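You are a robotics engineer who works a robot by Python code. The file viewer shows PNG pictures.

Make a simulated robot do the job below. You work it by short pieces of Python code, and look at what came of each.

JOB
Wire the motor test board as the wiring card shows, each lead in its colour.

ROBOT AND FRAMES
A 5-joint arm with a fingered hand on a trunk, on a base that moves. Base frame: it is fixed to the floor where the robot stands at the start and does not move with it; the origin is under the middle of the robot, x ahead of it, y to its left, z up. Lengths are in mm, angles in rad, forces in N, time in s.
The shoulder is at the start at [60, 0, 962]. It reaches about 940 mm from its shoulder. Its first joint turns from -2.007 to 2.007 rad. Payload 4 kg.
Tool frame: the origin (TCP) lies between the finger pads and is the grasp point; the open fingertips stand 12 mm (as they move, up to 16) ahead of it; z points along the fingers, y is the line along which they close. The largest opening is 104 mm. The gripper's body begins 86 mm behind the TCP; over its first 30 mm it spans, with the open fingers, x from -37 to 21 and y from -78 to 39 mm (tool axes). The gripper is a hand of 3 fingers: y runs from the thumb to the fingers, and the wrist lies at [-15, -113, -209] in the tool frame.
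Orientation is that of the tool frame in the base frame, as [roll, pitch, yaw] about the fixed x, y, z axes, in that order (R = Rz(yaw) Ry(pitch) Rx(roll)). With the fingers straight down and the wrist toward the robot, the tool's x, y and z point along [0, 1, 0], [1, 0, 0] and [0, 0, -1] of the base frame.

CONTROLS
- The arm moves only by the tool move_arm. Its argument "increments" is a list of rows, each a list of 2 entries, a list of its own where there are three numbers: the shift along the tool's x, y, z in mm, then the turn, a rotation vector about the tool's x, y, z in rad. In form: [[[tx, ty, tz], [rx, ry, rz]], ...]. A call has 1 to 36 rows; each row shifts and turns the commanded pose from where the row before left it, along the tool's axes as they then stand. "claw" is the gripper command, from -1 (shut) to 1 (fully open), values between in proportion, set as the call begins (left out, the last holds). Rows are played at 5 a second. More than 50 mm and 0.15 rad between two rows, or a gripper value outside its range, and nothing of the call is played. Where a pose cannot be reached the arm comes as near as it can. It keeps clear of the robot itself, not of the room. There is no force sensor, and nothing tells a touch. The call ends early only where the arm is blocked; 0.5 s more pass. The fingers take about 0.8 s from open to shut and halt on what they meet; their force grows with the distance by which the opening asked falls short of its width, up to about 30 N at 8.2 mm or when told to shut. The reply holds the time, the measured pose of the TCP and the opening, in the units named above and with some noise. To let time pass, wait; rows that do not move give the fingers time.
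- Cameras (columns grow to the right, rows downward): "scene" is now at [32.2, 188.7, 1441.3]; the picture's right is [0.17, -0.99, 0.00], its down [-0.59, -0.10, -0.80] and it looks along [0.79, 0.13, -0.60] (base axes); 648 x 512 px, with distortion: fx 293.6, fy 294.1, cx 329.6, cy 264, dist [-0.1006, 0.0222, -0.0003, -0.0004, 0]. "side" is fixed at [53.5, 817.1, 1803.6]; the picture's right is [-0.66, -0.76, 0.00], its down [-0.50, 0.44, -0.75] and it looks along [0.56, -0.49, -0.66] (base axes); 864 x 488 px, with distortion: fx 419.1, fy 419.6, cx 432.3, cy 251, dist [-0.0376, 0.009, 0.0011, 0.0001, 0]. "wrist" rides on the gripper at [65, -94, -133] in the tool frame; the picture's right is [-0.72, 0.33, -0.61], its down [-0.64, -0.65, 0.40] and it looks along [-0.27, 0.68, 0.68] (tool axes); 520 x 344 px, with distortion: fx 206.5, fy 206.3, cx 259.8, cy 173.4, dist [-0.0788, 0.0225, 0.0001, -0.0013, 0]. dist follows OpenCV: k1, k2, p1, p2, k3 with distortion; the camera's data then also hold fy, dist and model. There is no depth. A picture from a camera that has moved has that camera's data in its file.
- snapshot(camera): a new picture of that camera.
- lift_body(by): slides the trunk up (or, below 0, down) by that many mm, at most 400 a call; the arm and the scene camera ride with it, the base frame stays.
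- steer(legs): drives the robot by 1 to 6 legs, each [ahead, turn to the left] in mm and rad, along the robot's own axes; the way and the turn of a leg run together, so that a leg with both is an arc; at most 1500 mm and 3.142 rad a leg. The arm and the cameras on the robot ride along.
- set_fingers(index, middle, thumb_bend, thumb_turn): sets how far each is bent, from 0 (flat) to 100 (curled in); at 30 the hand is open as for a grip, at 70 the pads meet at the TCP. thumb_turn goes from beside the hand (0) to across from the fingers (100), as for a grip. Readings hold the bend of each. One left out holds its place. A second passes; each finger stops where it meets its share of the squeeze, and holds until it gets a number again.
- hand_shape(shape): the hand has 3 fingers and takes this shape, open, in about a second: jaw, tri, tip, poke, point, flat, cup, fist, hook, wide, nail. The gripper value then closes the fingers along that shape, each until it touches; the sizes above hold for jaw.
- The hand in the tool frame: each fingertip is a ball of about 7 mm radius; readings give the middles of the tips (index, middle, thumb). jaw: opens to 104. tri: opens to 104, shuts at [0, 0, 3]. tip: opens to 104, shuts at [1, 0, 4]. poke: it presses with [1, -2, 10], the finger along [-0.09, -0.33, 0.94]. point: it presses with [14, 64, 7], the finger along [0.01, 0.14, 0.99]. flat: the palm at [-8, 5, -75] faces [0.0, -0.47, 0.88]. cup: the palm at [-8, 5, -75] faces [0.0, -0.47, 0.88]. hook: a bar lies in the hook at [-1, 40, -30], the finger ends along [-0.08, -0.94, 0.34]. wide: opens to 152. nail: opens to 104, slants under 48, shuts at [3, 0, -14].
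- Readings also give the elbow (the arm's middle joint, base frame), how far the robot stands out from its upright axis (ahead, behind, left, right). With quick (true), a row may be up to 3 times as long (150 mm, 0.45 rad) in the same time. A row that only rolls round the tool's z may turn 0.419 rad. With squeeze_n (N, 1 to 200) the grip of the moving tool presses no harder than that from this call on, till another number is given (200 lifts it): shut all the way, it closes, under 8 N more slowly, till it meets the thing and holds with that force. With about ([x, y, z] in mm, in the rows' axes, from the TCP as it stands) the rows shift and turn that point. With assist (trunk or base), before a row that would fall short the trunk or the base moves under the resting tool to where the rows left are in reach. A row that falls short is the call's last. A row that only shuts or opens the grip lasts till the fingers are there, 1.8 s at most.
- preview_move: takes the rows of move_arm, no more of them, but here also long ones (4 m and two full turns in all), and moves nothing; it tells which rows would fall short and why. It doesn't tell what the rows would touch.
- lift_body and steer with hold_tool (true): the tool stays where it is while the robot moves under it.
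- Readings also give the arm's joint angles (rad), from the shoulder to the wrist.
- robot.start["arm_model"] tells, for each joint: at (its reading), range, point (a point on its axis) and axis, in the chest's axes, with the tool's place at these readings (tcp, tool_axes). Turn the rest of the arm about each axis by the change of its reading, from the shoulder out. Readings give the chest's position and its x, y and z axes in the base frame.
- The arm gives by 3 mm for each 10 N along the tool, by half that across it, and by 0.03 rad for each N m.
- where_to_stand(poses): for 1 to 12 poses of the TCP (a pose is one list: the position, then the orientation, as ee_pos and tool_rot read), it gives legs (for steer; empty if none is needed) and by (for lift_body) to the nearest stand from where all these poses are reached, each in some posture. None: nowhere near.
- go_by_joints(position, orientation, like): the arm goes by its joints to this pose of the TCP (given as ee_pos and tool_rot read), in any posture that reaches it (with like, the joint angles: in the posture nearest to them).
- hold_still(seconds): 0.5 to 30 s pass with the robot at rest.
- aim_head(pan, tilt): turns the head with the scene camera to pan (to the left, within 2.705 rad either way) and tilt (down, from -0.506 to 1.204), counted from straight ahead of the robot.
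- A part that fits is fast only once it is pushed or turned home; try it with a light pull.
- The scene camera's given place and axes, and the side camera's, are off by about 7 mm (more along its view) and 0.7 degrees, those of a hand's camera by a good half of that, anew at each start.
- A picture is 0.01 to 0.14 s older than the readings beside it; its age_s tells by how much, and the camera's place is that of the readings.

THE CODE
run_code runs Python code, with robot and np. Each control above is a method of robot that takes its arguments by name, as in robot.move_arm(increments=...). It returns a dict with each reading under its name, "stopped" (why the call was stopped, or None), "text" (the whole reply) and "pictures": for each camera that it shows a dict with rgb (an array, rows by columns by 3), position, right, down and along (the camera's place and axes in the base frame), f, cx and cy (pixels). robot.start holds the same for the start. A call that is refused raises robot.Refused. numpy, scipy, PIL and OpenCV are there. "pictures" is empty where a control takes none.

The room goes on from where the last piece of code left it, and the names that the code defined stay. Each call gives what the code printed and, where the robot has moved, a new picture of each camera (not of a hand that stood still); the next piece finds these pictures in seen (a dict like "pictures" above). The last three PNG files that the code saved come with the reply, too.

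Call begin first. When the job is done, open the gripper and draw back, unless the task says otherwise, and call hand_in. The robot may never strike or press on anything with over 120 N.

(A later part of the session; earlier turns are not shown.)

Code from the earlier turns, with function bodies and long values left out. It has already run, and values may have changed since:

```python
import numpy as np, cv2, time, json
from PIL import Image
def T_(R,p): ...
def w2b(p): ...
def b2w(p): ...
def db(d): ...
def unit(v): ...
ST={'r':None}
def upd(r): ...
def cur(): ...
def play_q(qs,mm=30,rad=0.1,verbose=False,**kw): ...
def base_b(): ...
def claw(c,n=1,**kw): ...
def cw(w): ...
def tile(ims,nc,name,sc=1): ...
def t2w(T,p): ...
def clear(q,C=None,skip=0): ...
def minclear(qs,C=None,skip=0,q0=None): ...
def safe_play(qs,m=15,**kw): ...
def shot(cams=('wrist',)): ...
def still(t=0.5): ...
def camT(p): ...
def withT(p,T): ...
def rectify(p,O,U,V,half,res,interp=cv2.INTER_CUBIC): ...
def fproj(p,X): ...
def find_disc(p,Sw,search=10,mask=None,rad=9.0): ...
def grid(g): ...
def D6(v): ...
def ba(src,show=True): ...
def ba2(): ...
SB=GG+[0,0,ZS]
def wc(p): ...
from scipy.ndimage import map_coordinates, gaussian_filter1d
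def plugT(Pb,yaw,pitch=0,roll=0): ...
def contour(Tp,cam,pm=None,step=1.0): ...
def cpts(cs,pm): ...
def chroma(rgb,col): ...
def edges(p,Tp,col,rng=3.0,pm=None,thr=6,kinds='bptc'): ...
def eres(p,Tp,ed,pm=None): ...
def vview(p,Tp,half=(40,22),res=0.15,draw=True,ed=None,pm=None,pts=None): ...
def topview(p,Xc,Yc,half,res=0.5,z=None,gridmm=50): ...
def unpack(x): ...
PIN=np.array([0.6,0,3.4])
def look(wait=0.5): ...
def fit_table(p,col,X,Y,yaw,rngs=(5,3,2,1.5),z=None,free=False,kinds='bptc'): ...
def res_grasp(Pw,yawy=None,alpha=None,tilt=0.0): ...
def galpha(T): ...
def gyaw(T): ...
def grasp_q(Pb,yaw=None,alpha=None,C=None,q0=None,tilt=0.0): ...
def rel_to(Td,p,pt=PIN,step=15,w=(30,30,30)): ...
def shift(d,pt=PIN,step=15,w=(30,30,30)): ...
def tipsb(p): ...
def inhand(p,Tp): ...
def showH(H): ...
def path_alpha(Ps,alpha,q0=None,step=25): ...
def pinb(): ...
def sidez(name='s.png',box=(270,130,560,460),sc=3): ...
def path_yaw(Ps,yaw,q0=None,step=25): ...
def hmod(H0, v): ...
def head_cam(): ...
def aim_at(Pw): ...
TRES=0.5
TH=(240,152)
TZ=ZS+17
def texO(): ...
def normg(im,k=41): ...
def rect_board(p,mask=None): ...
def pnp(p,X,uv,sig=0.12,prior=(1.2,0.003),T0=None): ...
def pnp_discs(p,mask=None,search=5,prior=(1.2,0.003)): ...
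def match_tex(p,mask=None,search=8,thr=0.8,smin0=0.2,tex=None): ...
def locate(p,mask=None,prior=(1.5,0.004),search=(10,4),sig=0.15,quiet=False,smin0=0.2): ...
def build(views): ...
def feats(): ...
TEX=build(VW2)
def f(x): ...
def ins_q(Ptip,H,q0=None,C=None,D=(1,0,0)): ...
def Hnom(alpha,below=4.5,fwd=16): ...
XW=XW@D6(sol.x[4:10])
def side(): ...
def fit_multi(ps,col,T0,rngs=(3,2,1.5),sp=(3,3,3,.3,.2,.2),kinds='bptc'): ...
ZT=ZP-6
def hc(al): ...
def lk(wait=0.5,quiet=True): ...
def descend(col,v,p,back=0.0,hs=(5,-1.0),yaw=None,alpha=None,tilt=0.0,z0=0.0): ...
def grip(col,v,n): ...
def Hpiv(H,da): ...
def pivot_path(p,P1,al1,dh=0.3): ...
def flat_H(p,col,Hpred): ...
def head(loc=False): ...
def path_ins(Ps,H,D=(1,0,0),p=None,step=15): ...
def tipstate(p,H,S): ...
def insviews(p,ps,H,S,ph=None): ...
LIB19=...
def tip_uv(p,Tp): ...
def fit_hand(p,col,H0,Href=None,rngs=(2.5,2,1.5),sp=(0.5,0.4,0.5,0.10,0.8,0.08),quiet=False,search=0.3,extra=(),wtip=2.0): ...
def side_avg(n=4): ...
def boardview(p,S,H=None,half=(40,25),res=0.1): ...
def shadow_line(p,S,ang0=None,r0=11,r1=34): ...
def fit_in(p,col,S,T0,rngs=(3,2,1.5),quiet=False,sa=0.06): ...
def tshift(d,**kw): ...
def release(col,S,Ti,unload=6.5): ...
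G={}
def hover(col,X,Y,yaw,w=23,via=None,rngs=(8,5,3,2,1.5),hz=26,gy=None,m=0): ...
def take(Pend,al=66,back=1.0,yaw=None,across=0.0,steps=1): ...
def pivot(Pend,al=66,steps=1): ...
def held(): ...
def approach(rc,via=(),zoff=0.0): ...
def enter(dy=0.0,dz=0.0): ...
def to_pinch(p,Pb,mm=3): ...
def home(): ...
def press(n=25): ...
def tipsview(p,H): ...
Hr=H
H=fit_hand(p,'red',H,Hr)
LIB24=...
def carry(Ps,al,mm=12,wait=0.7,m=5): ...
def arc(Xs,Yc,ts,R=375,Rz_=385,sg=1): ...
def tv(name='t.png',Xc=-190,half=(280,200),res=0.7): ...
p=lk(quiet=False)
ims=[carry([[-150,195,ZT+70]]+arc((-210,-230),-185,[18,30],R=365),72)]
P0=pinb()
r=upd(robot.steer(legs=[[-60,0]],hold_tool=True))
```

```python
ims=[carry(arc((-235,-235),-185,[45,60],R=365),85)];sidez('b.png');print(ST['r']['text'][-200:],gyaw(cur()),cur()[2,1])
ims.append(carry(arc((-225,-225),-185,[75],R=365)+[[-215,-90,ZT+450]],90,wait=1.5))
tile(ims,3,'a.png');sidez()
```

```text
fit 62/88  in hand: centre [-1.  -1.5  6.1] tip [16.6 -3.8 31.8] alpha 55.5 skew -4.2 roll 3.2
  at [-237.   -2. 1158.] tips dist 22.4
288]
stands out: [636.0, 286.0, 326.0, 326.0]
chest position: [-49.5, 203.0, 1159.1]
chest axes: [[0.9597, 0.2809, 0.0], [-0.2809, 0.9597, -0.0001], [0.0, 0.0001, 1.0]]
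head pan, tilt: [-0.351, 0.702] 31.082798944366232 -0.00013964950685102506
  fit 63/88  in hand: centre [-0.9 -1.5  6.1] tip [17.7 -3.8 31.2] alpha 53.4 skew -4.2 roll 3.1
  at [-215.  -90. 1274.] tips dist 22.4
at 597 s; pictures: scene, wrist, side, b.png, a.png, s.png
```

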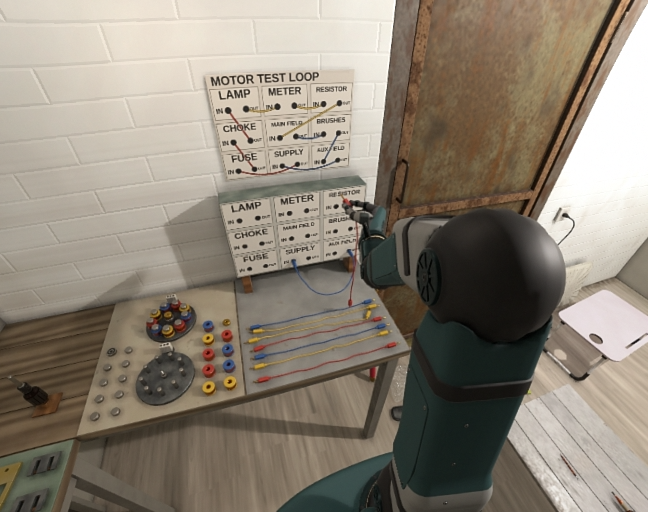

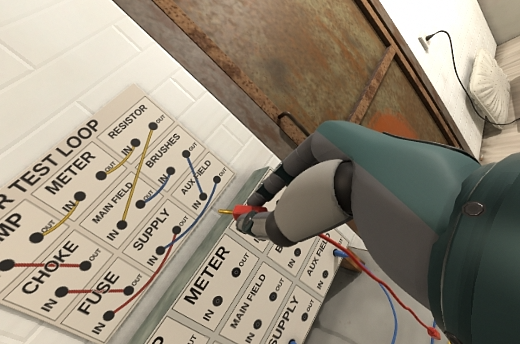

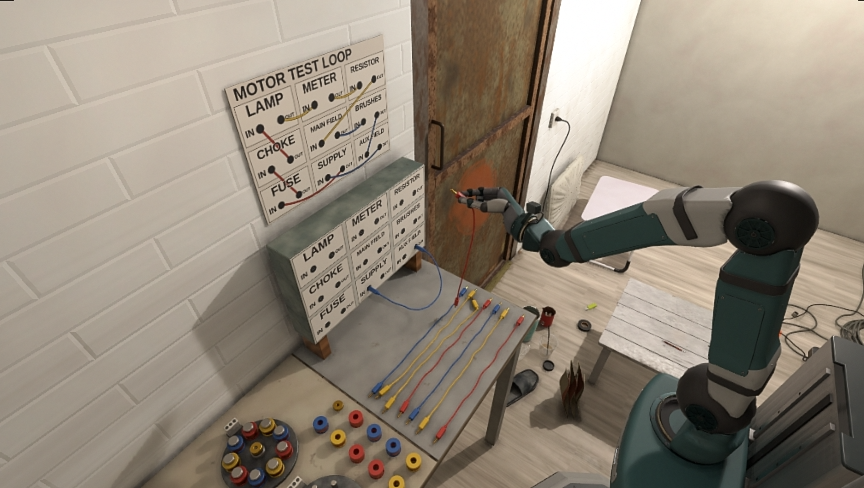

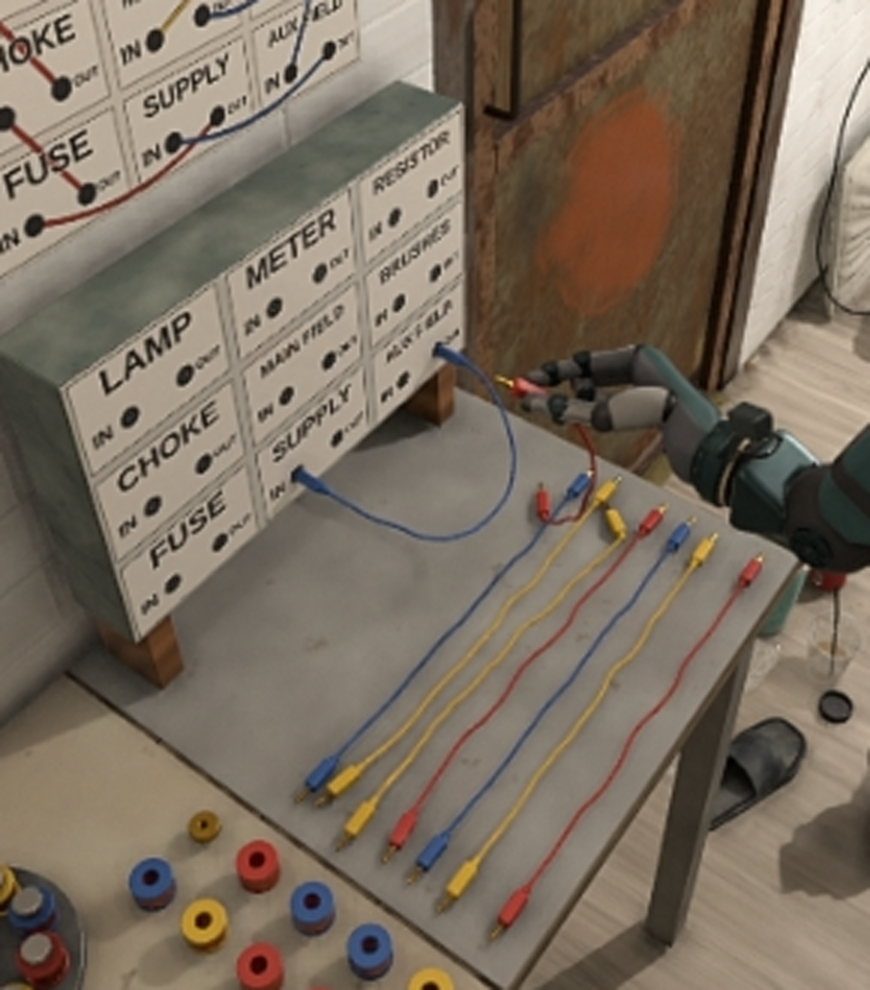

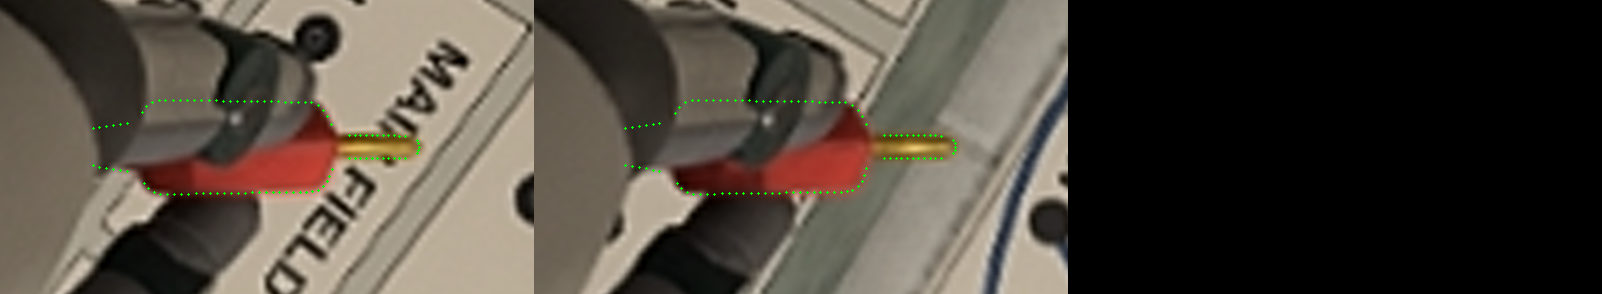

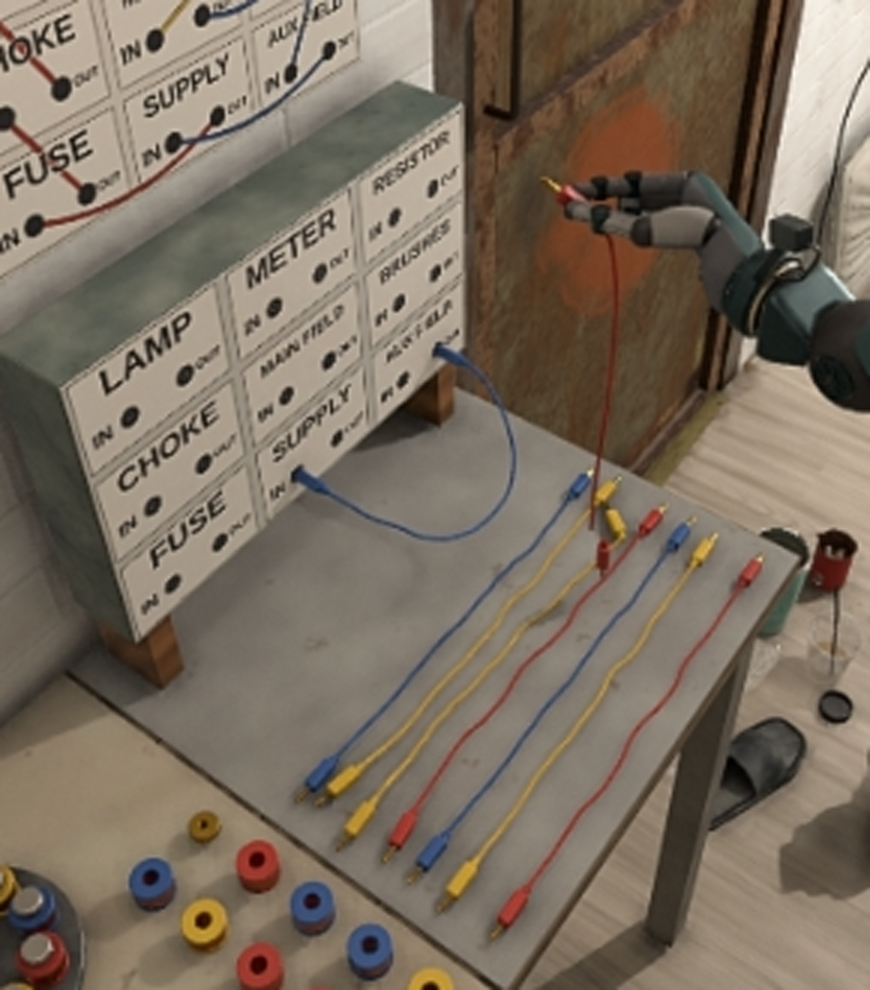

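```python
carry([[-200,130,1270],[-62,235,1265]],90,mm=10,wait=3)
ims=[carry([[-62,228,1222]]+arc((-62,-62),200,[85,75,65,56],R=400,Rz_=395,sg=-1),78,mm=9)];tv('b.png')
ims=approach((2,3),via=[[-50,-29,1040]]);tile(ims,2,'a.png');sidez()
```

```text
fit 65/91  in hand: centre [-0.9 -1.4  6.1] tip [18.7 -3.3 30.5] alpha 51.1 skew -3.5 roll 3.2
  at [ -62.  236. 1267.] tips dist 22.4
  fit 66/91  in hand: centre [-0.9 -1.5  6.3] tip [19.2 -3.  30.3] alpha 50.1 skew -2.7 roll 2.9
  at [ -62.  -22. 1153.] tips dist 22.4
{'board': (49.3, 'th'), 'wall': (134.3, 'th'), 'table': (102.4, 'mpip'), 'spools': (306.8, 'th'), 'feet': (139.9, 'pip')} [0.139 0.908 1.422 0.185 2.112]
  fit 64/90  in hand: centre [-1.  -1.5  6.2] tip [18.1 -3.3 30.9] alpha 52.3 skew -3.3 roll 2.9
  tip rel socket [-25.57   3.32  -0.38] yaw 2.1 pitch -1.1 n 46 pinch [-58.   -1.    1.2]
  fit 63/88  in hand: centre [-0.9 -1.5  6.2] tip [17.8 -2.9 31.3] alpha 53.2 skew -2.6 roll 2.9
  tip rel socket [-5.78  0.5  -0.52] yaw 0.4 pitch -1.2 n 29 pinch [-38.4  -2.8   1. ]
  fit 63/88  in hand: centre [-0.9 -1.5  6.2] tip [17.6 -2.8 31.4] alpha 53.7 skew -2.4 roll 2.9
  tip rel socket [-5.64 -0.73  0.13] yaw 0.1 pitch -0.5 n 44 pinch [-38.4  -3.9   1.3]
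  fit 63/88  in hand: centre [-0.9 -1.5  6.2] tip [17.9 -3.1 31.2] alpha 53.0 skew -2.9 roll 2.8
  tip rel socket [-4.03 -0.12  0.87] yaw -0.2 pitch 1.0 n 33 pinch [-36.7  -3.1   1.2]
  fit 63/88  in hand: centre [-0.9 -1.5  6.2] tip [18.  -3.3 31.1] alpha 52.7 skew -3.3 roll 2.9
  tip rel socket [-4.45 -0.86 -0.15] yaw -0.0 pitch 0.5 n 38 pinch [-37.1  -3.9   0.4]
  shadow [  0.21 -35.    -0.1 ] model offset -0.6
at 638 s; pictures: scene, wrist, side, b.png, a.png, s.png
```

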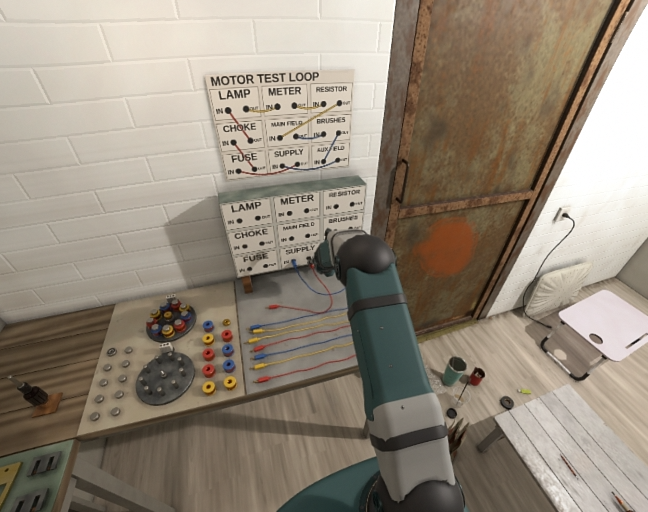

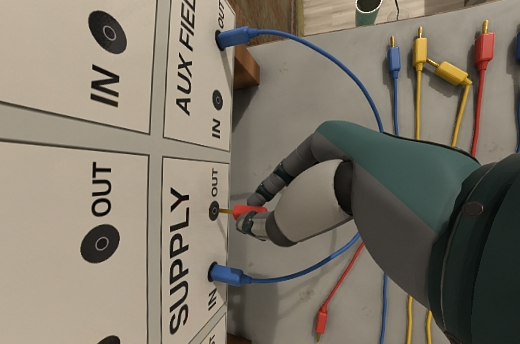

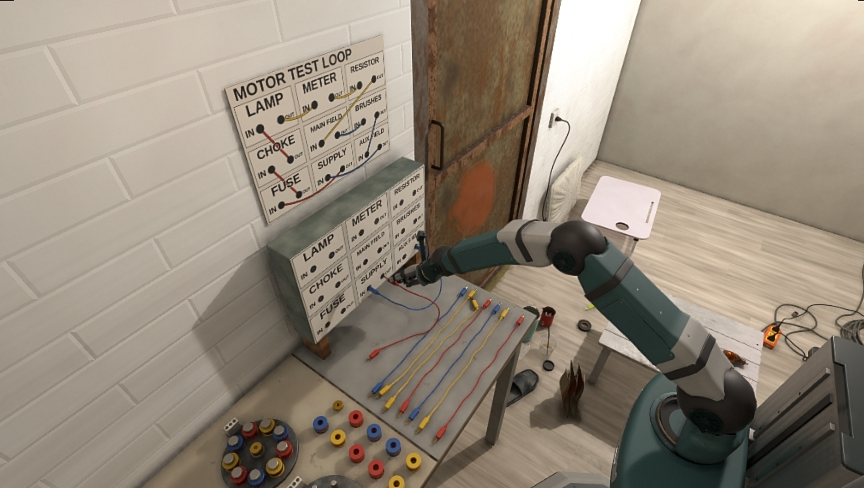

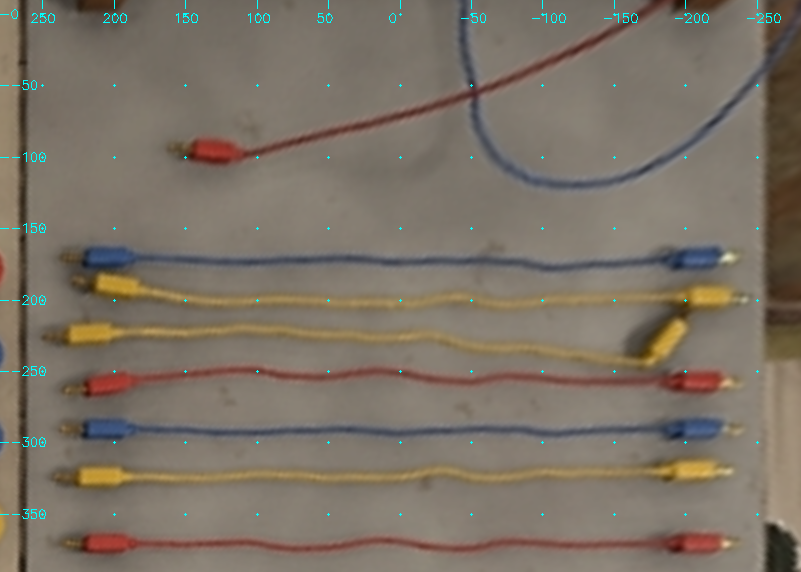

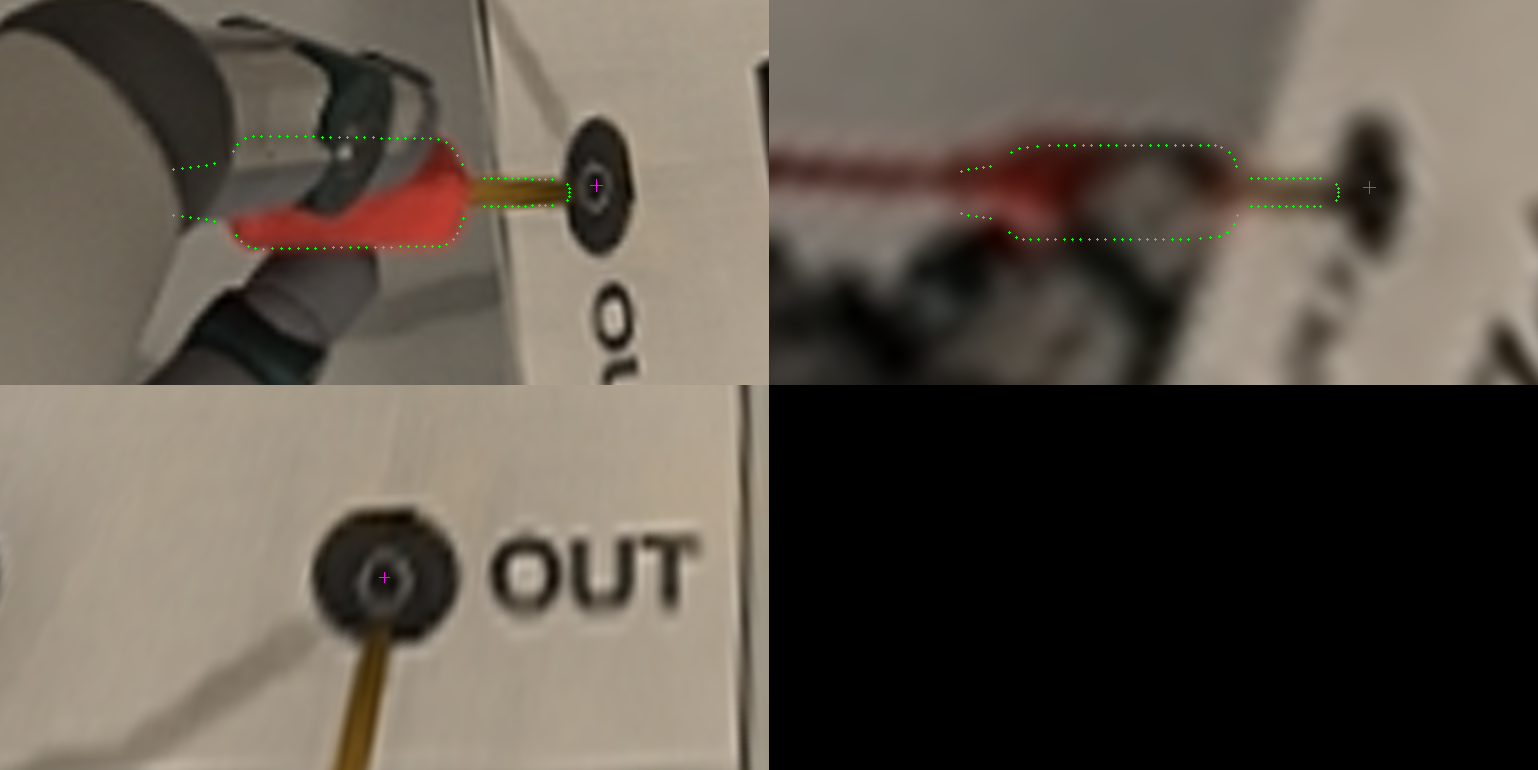

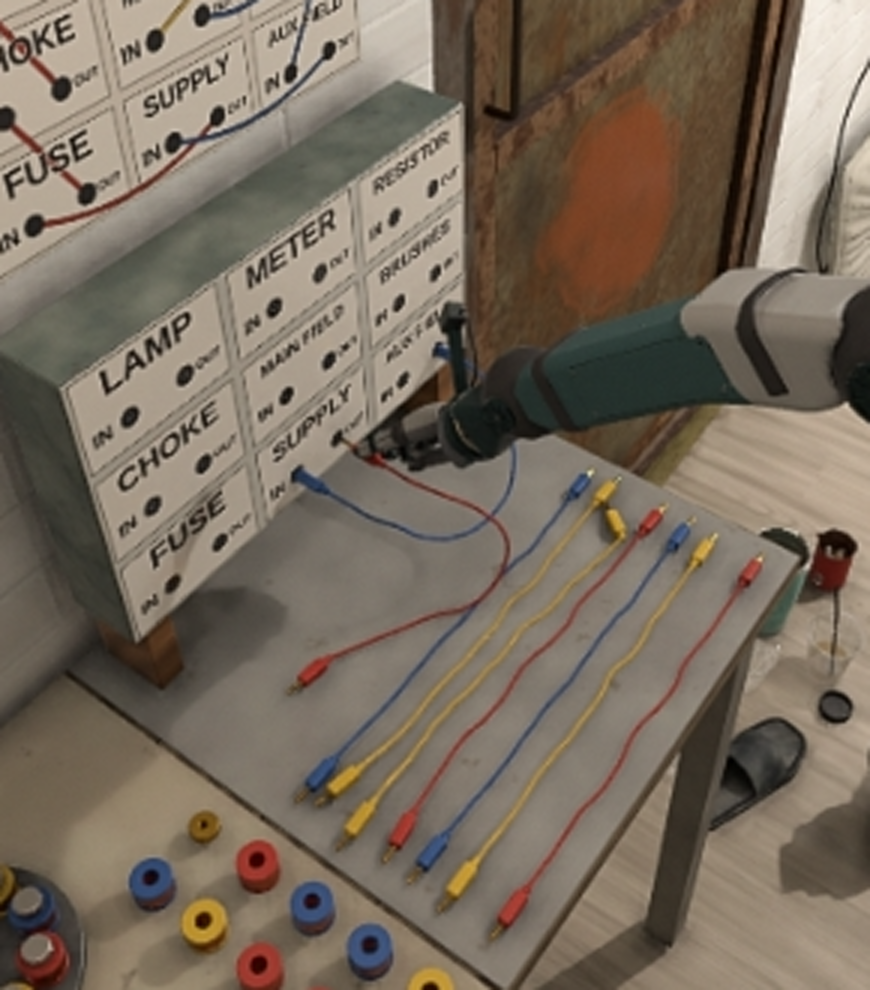

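```python
def plug_in(dy=0,dz=0):
    ims=enter(dy,dz);tile(ims,3,'a.png')
    if G['vv'][0]<14.6:
        claw(-1,squeeze_n=11);ims=home();tile(ims,2,'b.png');print('HOME',G['rc'])
    else: print('NOT IN')
plug_in();tv()
```

```text
tip rel socket [-2.06 -0.44  0.08] yaw -0.1 pitch -0.0 n 36 pinch [-34.7  -3.5   1. ]
  tip rel socket [ 4.85  1.31 -0.15] yaw -0.0 pitch -0.0 n 36 pinch [-27.8  -1.8   0.7]
  in socket: gap 11.7 yaw -2.6 pitch -0.0 roll 55 off [0.1 0. ] inl 50 pinch [-27.8  -1.8   0.7]
  in socket: gap 7.5 yaw -1.0 pitch 0.7 roll 56 off [-0.  0.] inl 42 pinch [-24.1  -1.8   0.5]
  in socket: gap 7.6 yaw -0.3 pitch 1.0 roll 56 off [-0.1 -0. ] inl 46 pinch [-24.3  -2.7   0.5]
  in socket: gap 7.9 yaw 0.2 pitch -0.3 roll 55 off [-0.  0.] inl 65 pinch [-30.5   0.1   0.3]
  in socket: gap 7.7 yaw -0.1 pitch -1.0 roll 56 off [-0.  0.] inl 51 pinch [-30.    0.1   0.1]
  in socket: gap 6.7 yaw -0.4 pitch -1.2 roll 56 off [0. 0.] inl 49 pinch [-28.    0.4  -0.1]
  in socket: gap 5.6 yaw 0.2 pitch -1.2 roll 55 off [-0.1  0. ] inl 46 pinch [-26.4  -0.   -0.4]
  in socket: gap 4.4 yaw 0.3 pitch -0.8 roll 55 off [-0.1  0. ] inl 44 pinch [-25.1  -0.1  -0.4]
  in socket: gap 0.6 yaw 0.4 pitch -0.6 roll 54 off [-0.2  0. ] inl 44 pinch [-21.7  -0.3  -0.2]
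  lag 5.6 [[1.6, 9.8, 2.8], [-8.4, -2.2, -59.3], [0.1, -10.1, 2.0]]
  in socket: gap 0.5 yaw -0.3 pitch -1.4 roll 55 off [-0.   0.1] inl 63 pinch [-23.9   0.5  -0.5]
HOME (2, 3)
at 664 s; pictures: scene, wrist, side, a.png, b.png, t.png
```

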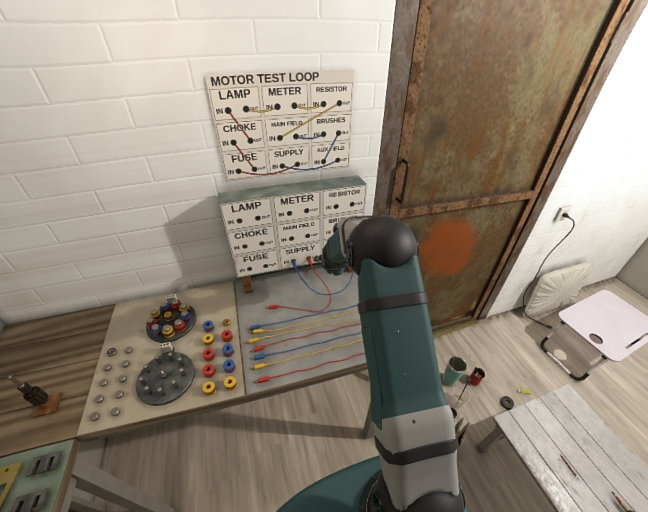

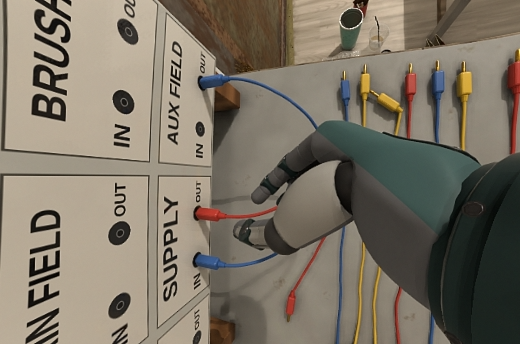

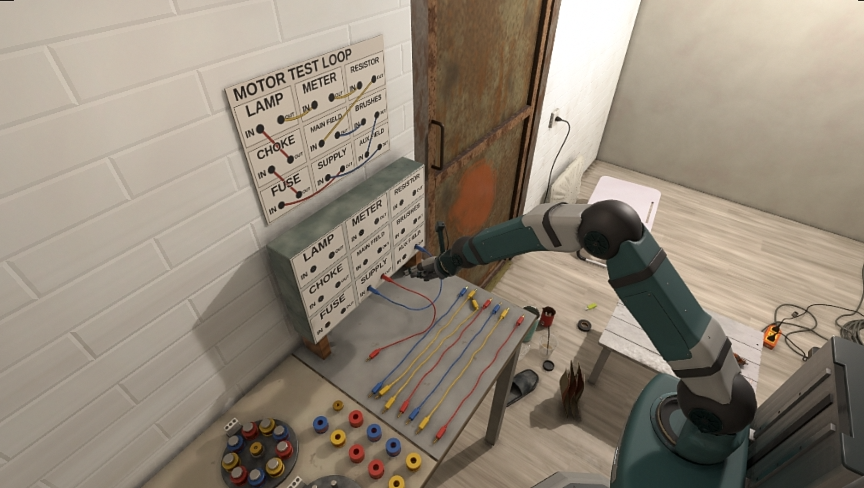

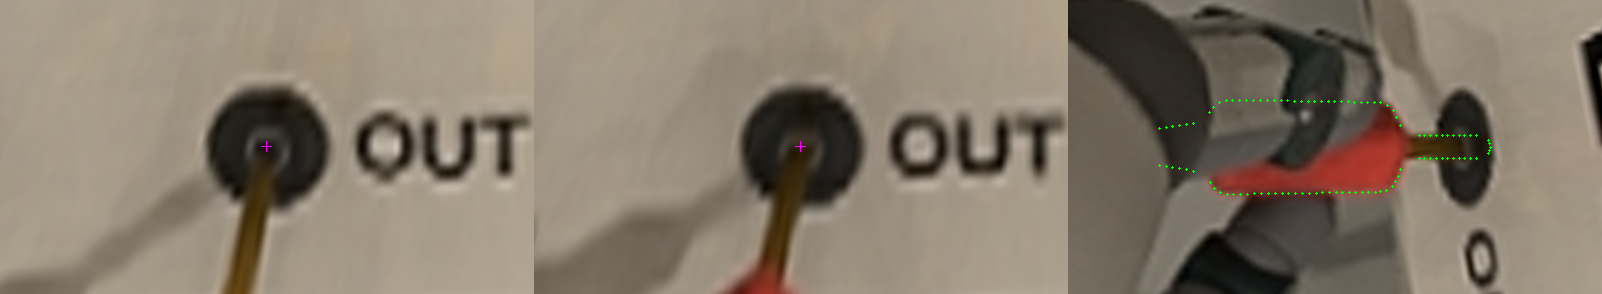

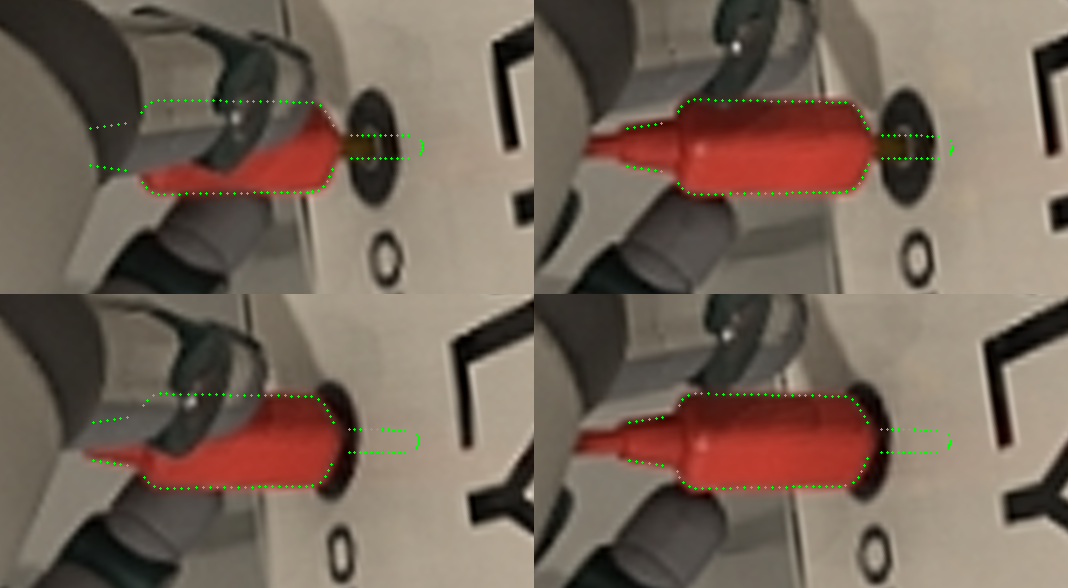

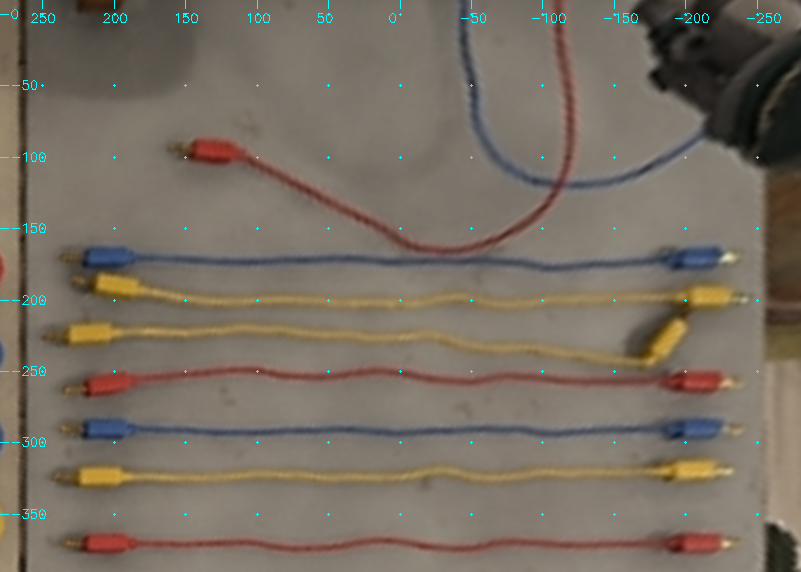

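```python
LIB25=r'''
def pivot(Pend,al=62,steps=1,n=7,lift=20):
    col,H,p=G['col'],G['H'],G['p'];ims=[];P0=w2b(t2w(p['Tt'],PIN))[:2];a00=galpha(p['Tt'])
    for k in range(1,steps+1):
        a0=galpha(p['Tt']);qs=pivot_path(p,P0+(np.array(Pend)-P0)*k/steps,a00+(al-a00)*k/steps,dh=0.4);safe_play(qs,m=-4,mm=6,rad=0.04);p=lk()
        H=Hpiv(H,np.radians(galpha(p['Tt'])-a0))
        if k<steps: H=fit_hand(p,col,H,H,sp=(1,0.7,1,0.1,0.2,0.1))
    h=w2b(t2w(p['Tt'],PIN))[2]-ZT;play_q(shift([0,0,-max(0.8,min(4,h-hc(al)+1.3))]));p=lk()
    v,Hf=flat_H(p,col,H);print('  n',p['n'],'height %.1f'%(w2b(t2w(p['Tt'],PIN))[2]-ZT));ims.append(tipsview(p,Hf))
    claw(-1,squeeze_n=n);p=lk(0.8);H=fit_hand(p,col,Hf,Hf,sp=(1.2,0.7,1.2,0.1,0.1,0.1),search=0.1);ims.append(tipsview(p,H));Hr=H
    play_q(shift([0,0,lift]),mm=7);p=lk(1);H=fit_hand(p,col,H,Hr);ims.append(tipsview(p,H))
    G.update(H=H,Hr=Hr,p=p,v=v);t=np.array(p['r']['fingertips'])[[0,2]]
    G['ok']=np.linalg.norm(t[0]-t[1])>19.8 and abs(np.degrees(np.arcsin(H[1,0])))<8;print('grip ok',G['ok']);return ims
def setdown(P=None):
    col=G['col'];claw(-1,squeeze_n=5);p=lk();P0=w2b(t2w(p['Tt'],PIN));P=P0[:2] if P is None else P
    to_pinch(p,[P[0],P[1],ZT+11],mm=8);p=lk();T=p['Tt']@G['H'];c=w2b(t2w(T,[-15,0,0]));d=db(T[:3,0])
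    claw(cw(21),n=2);play_q(shift([0,0,10]),mm=6);p=lk(0.8);v,Tp=fit_table(p,col,c[0],c[1],np.arctan2(d[1],d[0]),rngs=(8,5,3,2,1.5));G.update(v=v,p=p);return vview(p,Tp)
'''
exec(LIB25)
play_q(shift([-20,0,40]))
im=hover('red',-95,132,85,via=[grasp_q([-150,60,1040],alpha=0.6)])
ims=[im]+take(None,back=2);ims+=pivot((-80,150));tile(ims,3,'a.png')
if G['ok']:
    ims=approach((2,0),via=[[-45,185,900]]);tile(ims,2,'b.png')
```

```text
alpha 9 {'board': (53.2, 'mcp'), 'wall': (138.2, 'mcp'), 'table': (27.8, 'idx'), 'spools': (136.8, 'th'), 'feet': (81.3, 'pip')}
plug at [-95.6 131.2] yaw [84.  0.  0.] inl 63 / 106 med 0.09
plug at [-95.6 131.2] yaw [84.  0.  0.] inl 82 / 109 med 0.07
  n 20 pinch along -2.1 across -0.9 height 15.3 alpha 9.9 skew 0.0
plug at [-95.5 131.3] yaw [83.9  0.   0. ] inl 88 / 109 med 0.1
  n 16 pinch along -2.7 across -0.3 height 9.3 alpha 9.9 skew 0.1
  tips [0.9, 9.5, 4.1] [-0.2, -12.5, 3.5]
plug at [-96.  131.3] yaw [85.4  0.   0. ] inl 74 / 108 med 0.07
  in hand: centre [ 2.7 -0.7  7. ] tip [33.5 -1.4 12.4] alpha 9.9 skew -1.4 roll 0.0
plug at [-77.2 153.1] yaw [47.4  0.   0. ] inl 58 / 84 med 0.06
  in hand: centre [ 0.7 -0.   9.5] tip [15.3  0.  37.2] alpha 62.2 skew 0.1 roll -0.2
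  n 12 height 8.8
  tips in plug frame: index [-19.7  -9.6   2.7] thumb [-20.4  12.5   3.6] dist 22.1 bend [67.0, 98.0, 66.0, 100.0]
  fit 56/84  in hand: centre [ 0.7 -0.   9.5] tip [15.3  0.  37.2] alpha 62.2 skew 0.1 roll -0.2
  tips in plug frame: index [-20.2 -10.    2.9] thumb [-20.4  12.5   3.6] dist 22.5 bend [68.0, 100.0, 66.0, 100.0]
  fit 58/84  in hand: centre [ 0.4 -0.5  9.3] tip [16.6 -2.1 36. ] alpha 58.8 skew -2.9 roll 1.7
  tips in plug frame: index [-20.2 -10.1   3.7] thumb [-19.6  11.8   1.9] dist 21.9 bend [67.0, 100.0, 67.0, 100.0]
grip ok True
{'board': (52.9, 'th'), 'wall': (137.9, 'th'), 'table': (21.8, 'idx'), 'spools': (103.1, 'th'), 'feet': (59.4, 'idx')} [-0.18   0.935  1.457  0.018  2.685]
  fit 53/89  in hand: centre [ 1.2 -0.1  9.2] tip [18.9 -1.6 34.9] alpha 55.5 skew -2.8 roll -0.4
  tip rel socket [-24.64  -2.49  -1.02] yaw -3.0 pitch 1.0 n 27 pinch [-61.1  -3.1  -0.5]
  fit 63/88  in hand: centre [0.9 0.1 9. ] tip [17.8 -0.5 35.3] alpha 57.3 skew -1.1 roll 0.3
  tip rel socket [-6.82  0.69 -1.84] yaw 0.8 pitch -2.3 n 27 pinch [-42.8  -2.3   0.9]
  fit 55/84  in hand: centre [ 0.6 -0.3  9.3] tip [16.  -1.5 36.5] alpha 60.4 skew -2.2 roll 0.6
  tip rel socket [-5.15  1.54 -0.11] yaw 3.2 pitch -0.3 n 27 pinch [-41.3  -3.2   1.2]
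  fit 57/84  in hand: centre [ 0.6 -0.2  9.2] tip [16.3 -1.5 36.2] alpha 59.9 skew -2.4 roll 0.0
  tip rel socket [-4.82  0.39 -0.74] yaw -0.3 pitch 0.5 n 27 pinch [-41.2  -2.1   0. ]
  fit 57/85  in hand: centre [ 0.6 -0.2  9.2] tip [16.2 -1.4 36.3] alpha 60.0 skew -2.3 roll 0.2
  tip rel socket [-3.81  0.24  0.33] yaw -0.1 pitch -0.4 n 27 pinch [-40.1  -2.3   1.6]
  shadow [  0.26 -45.    -4.6 ] model offset 0.4
at 701 s; pictures: scene, wrist, side, a.png, b.png
```

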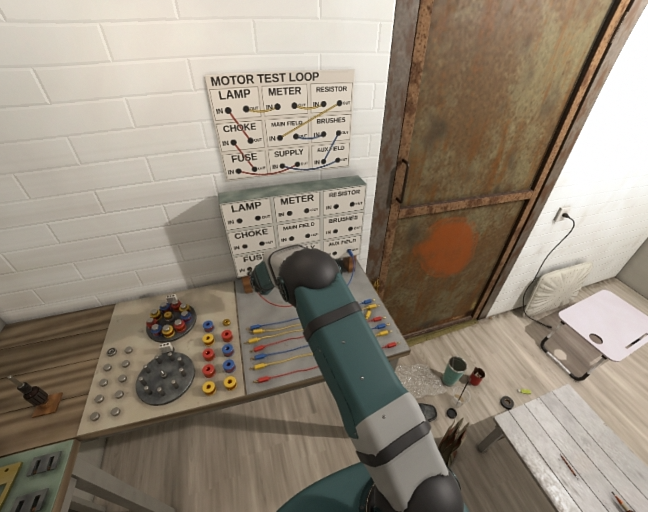

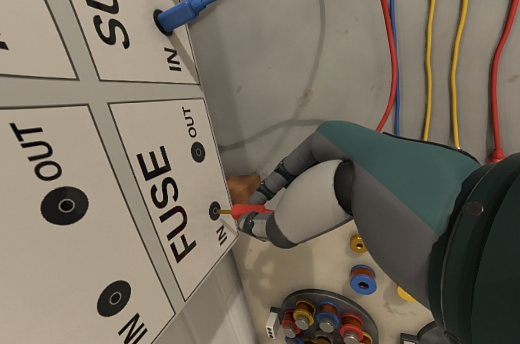

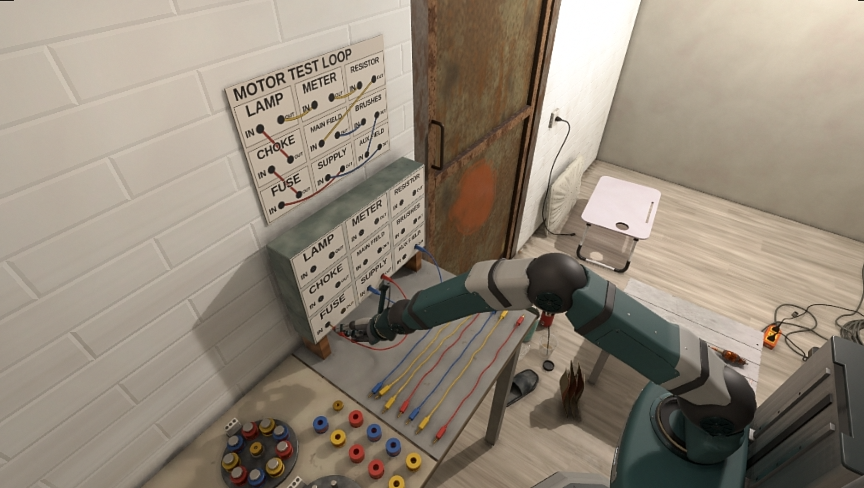

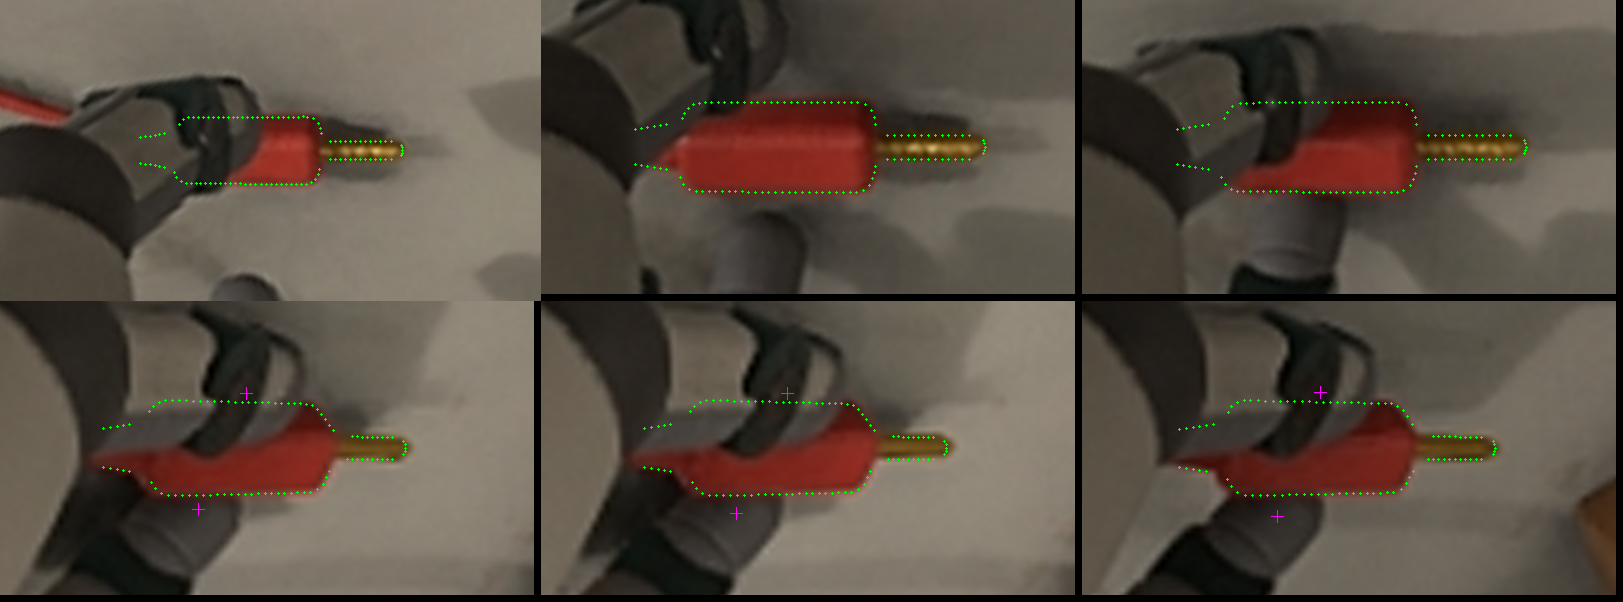

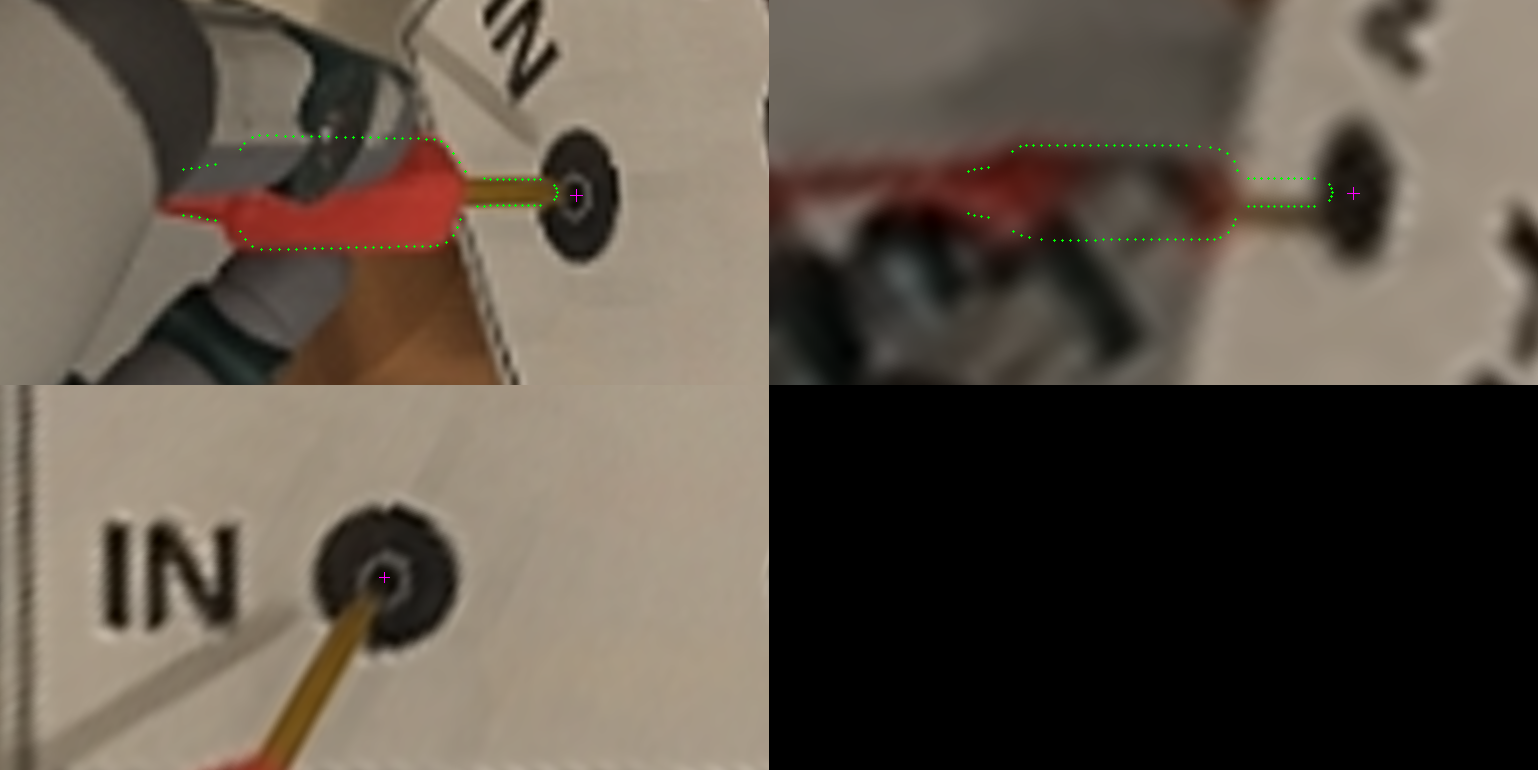

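```python
LIB26=r'''
LIGHT=np.array([-1000.,-1538.,1963.])
def texat(Pb): 
    Pb=np.atleast_2d(Pb);return map_coordinates(TEX,[(TZ+TH[1]-Pb[:,2])/TRES,(TH[0]-Pb[:,1])/TRES],order=1,mode='nearest')
TEXMIN=cv2.erode(TEX,np.ones((7,7),np.uint8))
def texmin(Pb): 
    Pb=np.atleast_2d(Pb);return map_coordinates(TEXMIN,[(TZ+TH[1]-Pb[:,2])/TRES,(TH[0]-Pb[:,1])/TRES],order=1,mode='constant')
def rayshift(p,H,d):
    T=p['Tt']@H;u=unit(p['position']-t2w(T,[8,0,0]));return np.linalg.inv(p['Tt'])@T_(np.eye(3),u*d)@T
def cue_shadow(p,H,ds):
    g=np.log(p['rgb'].astype(np.float32).mean(2)+5);out=[]
    for d in ds:
        P=w2b(t2w(p['Tt']@rayshift(p,H,d),np.c_[np.arange(3,14.1,0.5),np.zeros((23,2))]));Q=P+(P-LIGHT)*(-P[:,0]/(P[:,0]-LIGHT[0]))[:,None]
        u=unit(Q[-1]-Q[0]);n=np.array([0,-u[2],u[1]]);n*=np.sign(n[2]);Q=Q+0.5*n
        def f(k): uv=fproj(p,b2w(Q+k*n));return map_coordinates(g,[uv[:,1],uv[:,0]],order=1)
        ok=np.minimum(np.minimum(texmin(Q-3.6*n),texmin(Q)),texmin(Q+3.6*n))>0.85
        if ok.sum()<5: out.append(0);continue
        c=(f(-1.2)+f(-.6)+f(0)+f(.6)+f(1.2))/5;out.append(float(np.clip(0.5*(f(-3.6)+f(3.6))-c,-.3,.4)[ok].mean()))
    return np.array(out)
def cue_side(p,ps,H,ds):
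    C=chroma(ps['rgb'],'yellow');Bl=ps['rgb'][...,2].astype(np.float32);out=[];out2=[];cam=w2b(ps['position'])
    for d in ds:
        Pw=t2w(p['Tt']@rayshift(p,H,d),np.c_[np.arange(3.5,12.1,0.5),np.zeros((18,2))]);uv=fproj(ps,Pw);u=unit(uv[-1]-uv[0]);n=np.array([-u[1],u[0]])
        f=lambda im,k:map_coordinates(im,[(uv+k*n)[:,1],(uv+k*n)[:,0]],order=3 if False else 1).mean()
        out.append((f(C,-.5)+f(C,0)+f(C,.5))/3-0.5*(f(C,-2.5)+f(C,2.5)));out2.append(0.5*(f(Bl,-1.7)+f(Bl,1.7))-(f(Bl,-.4)+f(Bl,0)+f(Bl,.4))/3)
    return np.array(out),np.array(out2)
def peak(ds,v):
    j=v.argmax();m=np.zeros(len(v),bool);a=j;b=j
    while a>0 and v[a-1]>0.6*v[j]: a-=1
    while b<len(v)-1 and v[b+1]>0.6*v[j]: b+=1
    w=v[a:b+1]-0.6*v[j];return (float((ds[a:b+1]*w).sum()/max(w.sum(),1e-9)) if v[j]>0 else np.nan),float(v[j])
def cues(p,ps,H):
    ds=np.arange(-9,9.01,0.3);a=peak(ds,cue_shadow(p,H,ds));c1,c2=cue_side(p,ps,H,ds);b=peak(ds,c1);c=peak(ds,c2)
    print('  cues toward camera: shadow %.1f (%.2f)  side chroma %.1f (%.0f)  side blue %.1f (%.0f)'%(a+b+c));return a,b,c
'''
exec(LIB26)
p,H,S=G['p'],G['H'],G['S'];ps=side_avg(3);a,b,c=cues(p,ps,H)
H2=rayshift(p,H,np.mean([a[0],c[0]]));tipstate(p,H2,S);showH(H2);tile(insviews(p,ps,H2,S),2,'a.png')
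```

```text
cues toward camera: shadow 2.9 (0.23)  side chroma 4.1 (17)  side blue 3.9 (52)
  tip rel socket [-5.71 -1.15  2.74] yaw -0.1 pitch -0.4 n 27 pinch [-40.1  -2.3   1.6]
  in hand: centre [ 1.5 -1.8  6.4] tip [17.1 -3.1 33.5] alpha 60.0 skew -2.3 roll 0.2
at 701 s; pictures: a.png
```

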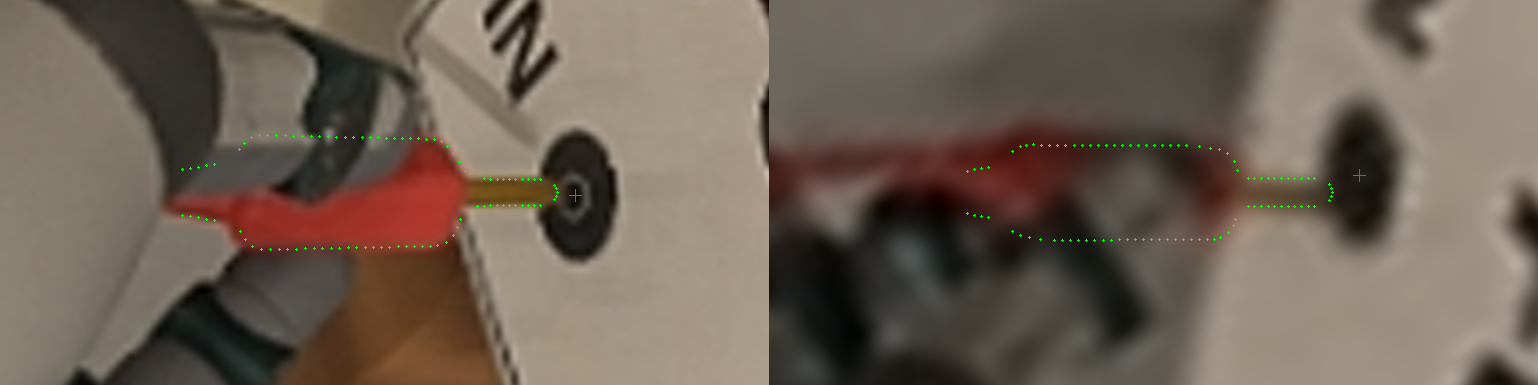

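```python
LIB27=LIB19.replace("extra=(),wtip=2.0):","extra=(),wtip=2.0,anchor=None):").replace("return np.r_[e*wt/0.35,v/sp]","return np.r_[e*wt/0.35,v/sp,[] if anchor is None else [(t2w(hmod(Href,v),[8,0,0])-anchor[0])@anchor[1]/0.15]]")+r'''
def anchored(p,ps,H,col,d=None):
    if d is None:
        a,b,c=cues(p,ps,H);vals=[];w=[]
        if a[1]>0.1: vals.append(a[0]);w.append(1.0)
        if c[1]>22: vals.append(c[0]-0.4);w.append(0.8)
        if b[1]>9: vals.append(b[0]-0.4);w.append(0.3)
        if not vals or np.ptp(vals)>3: print('  cues unusable');G['cue']=None;return H
        d=float(np.average(vals,weights=w))
    G['cue']=d;P=t2w(H,[8,0,0]);u=unit(XW[:3,3]-P)
    return fit_hand(p,col,H,H,search=0,rngs=(2.5,2,1.5),sp=(1.0,0.5,1.0,0.1,0.15,0.06),anchor=(P+u*d,u))
def refine(n=3,zoff=0.0):
    col,H,p,S=G['col'],G['H'],G['p'],G['S']
    for it in range(n):
        ps=side_avg(3);H=anchored(p,ps,H,col);Hr=H;e,d=tipstate(p,H,S)
        if it>0 and abs(e[1])<0.8 and abs(e[2]-zoff)<0.8 and np.arccos(d[0])<0.04: break
        if it==n-1: break
        play_q(path_ins([S+[-6,0,zoff]],H,p=p),mm=5);p=lk(0.6);H=fit_hand(p,col,H,Hr,search=0.1,sp=(0.3,0.3,0.3,0.05,0.3,0.04))
    G.update(H=H,Hr=Hr,p=p);return insviews(p,ps,H,S)+[boardview(p,S,half=(48,24),res=0.125)]
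def approach(rc,via=(),zoff=0.0):
    col,H,Hr=G['col'],G['H'],G['Hr'];S=SB[rc];G['S']=S;G['rc']=rc
    qs=path_ins(list(via)+[S-[25,0,0]],H);print(minclear(qs),qs[-1]);safe_play(qs,mm=11,m=5)
    p=lk(1);H=fit_hand(p,col,H,Hr);tipstate(p,H,S)
    if not held() or p['n']<8: G.update(H=H,p=p);raise Exception('check')
    play_q(path_ins([S+[-7,0,zoff]],H,p=p),mm=6);p=lk(0.6);H=fit_hand(p,col,H,Hr,search=0.15);tipstate(p,H,S)
    G.update(H=H,p=p);return refine(4,zoff)
'''
exec(LIB27)
ims=refine(4);tile(ims,2,'a.png')
```

```text
cues toward camera: shadow 2.9 (0.23)  side chroma 4.1 (17)  side blue 3.9 (51)
  fit 60/85  in hand: centre [ 0.6 -0.2  9.2] tip [16.2 -1.4 36.3] alpha 60.0 skew -2.3 roll 0.2
  tip rel socket [-3.81  0.24  0.33] yaw -0.1 pitch -0.4 n 27 pinch [-40.1  -2.3   1.6]
  fit 61/85  in hand: centre [ 0.6 -0.2  9.2] tip [16.2 -1.4 36.3] alpha 60.0 skew -2.3 roll 0.2
  cues toward camera: shadow 2.5 (0.22)  side chroma 4.1 (18)  side blue 3.8 (42)
  fit 61/85  in hand: centre [ 0.6 -0.2  9.2] tip [16.2 -1.4 36.3] alpha 60.0 skew -2.3 roll 0.2
  tip rel socket [-6.11  0.52 -0.43] yaw 0.3 pitch 0.1 n 26 pinch [-42.4  -2.3   0.6]
at 702 s; pictures: scene, wrist, side, a.png
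```

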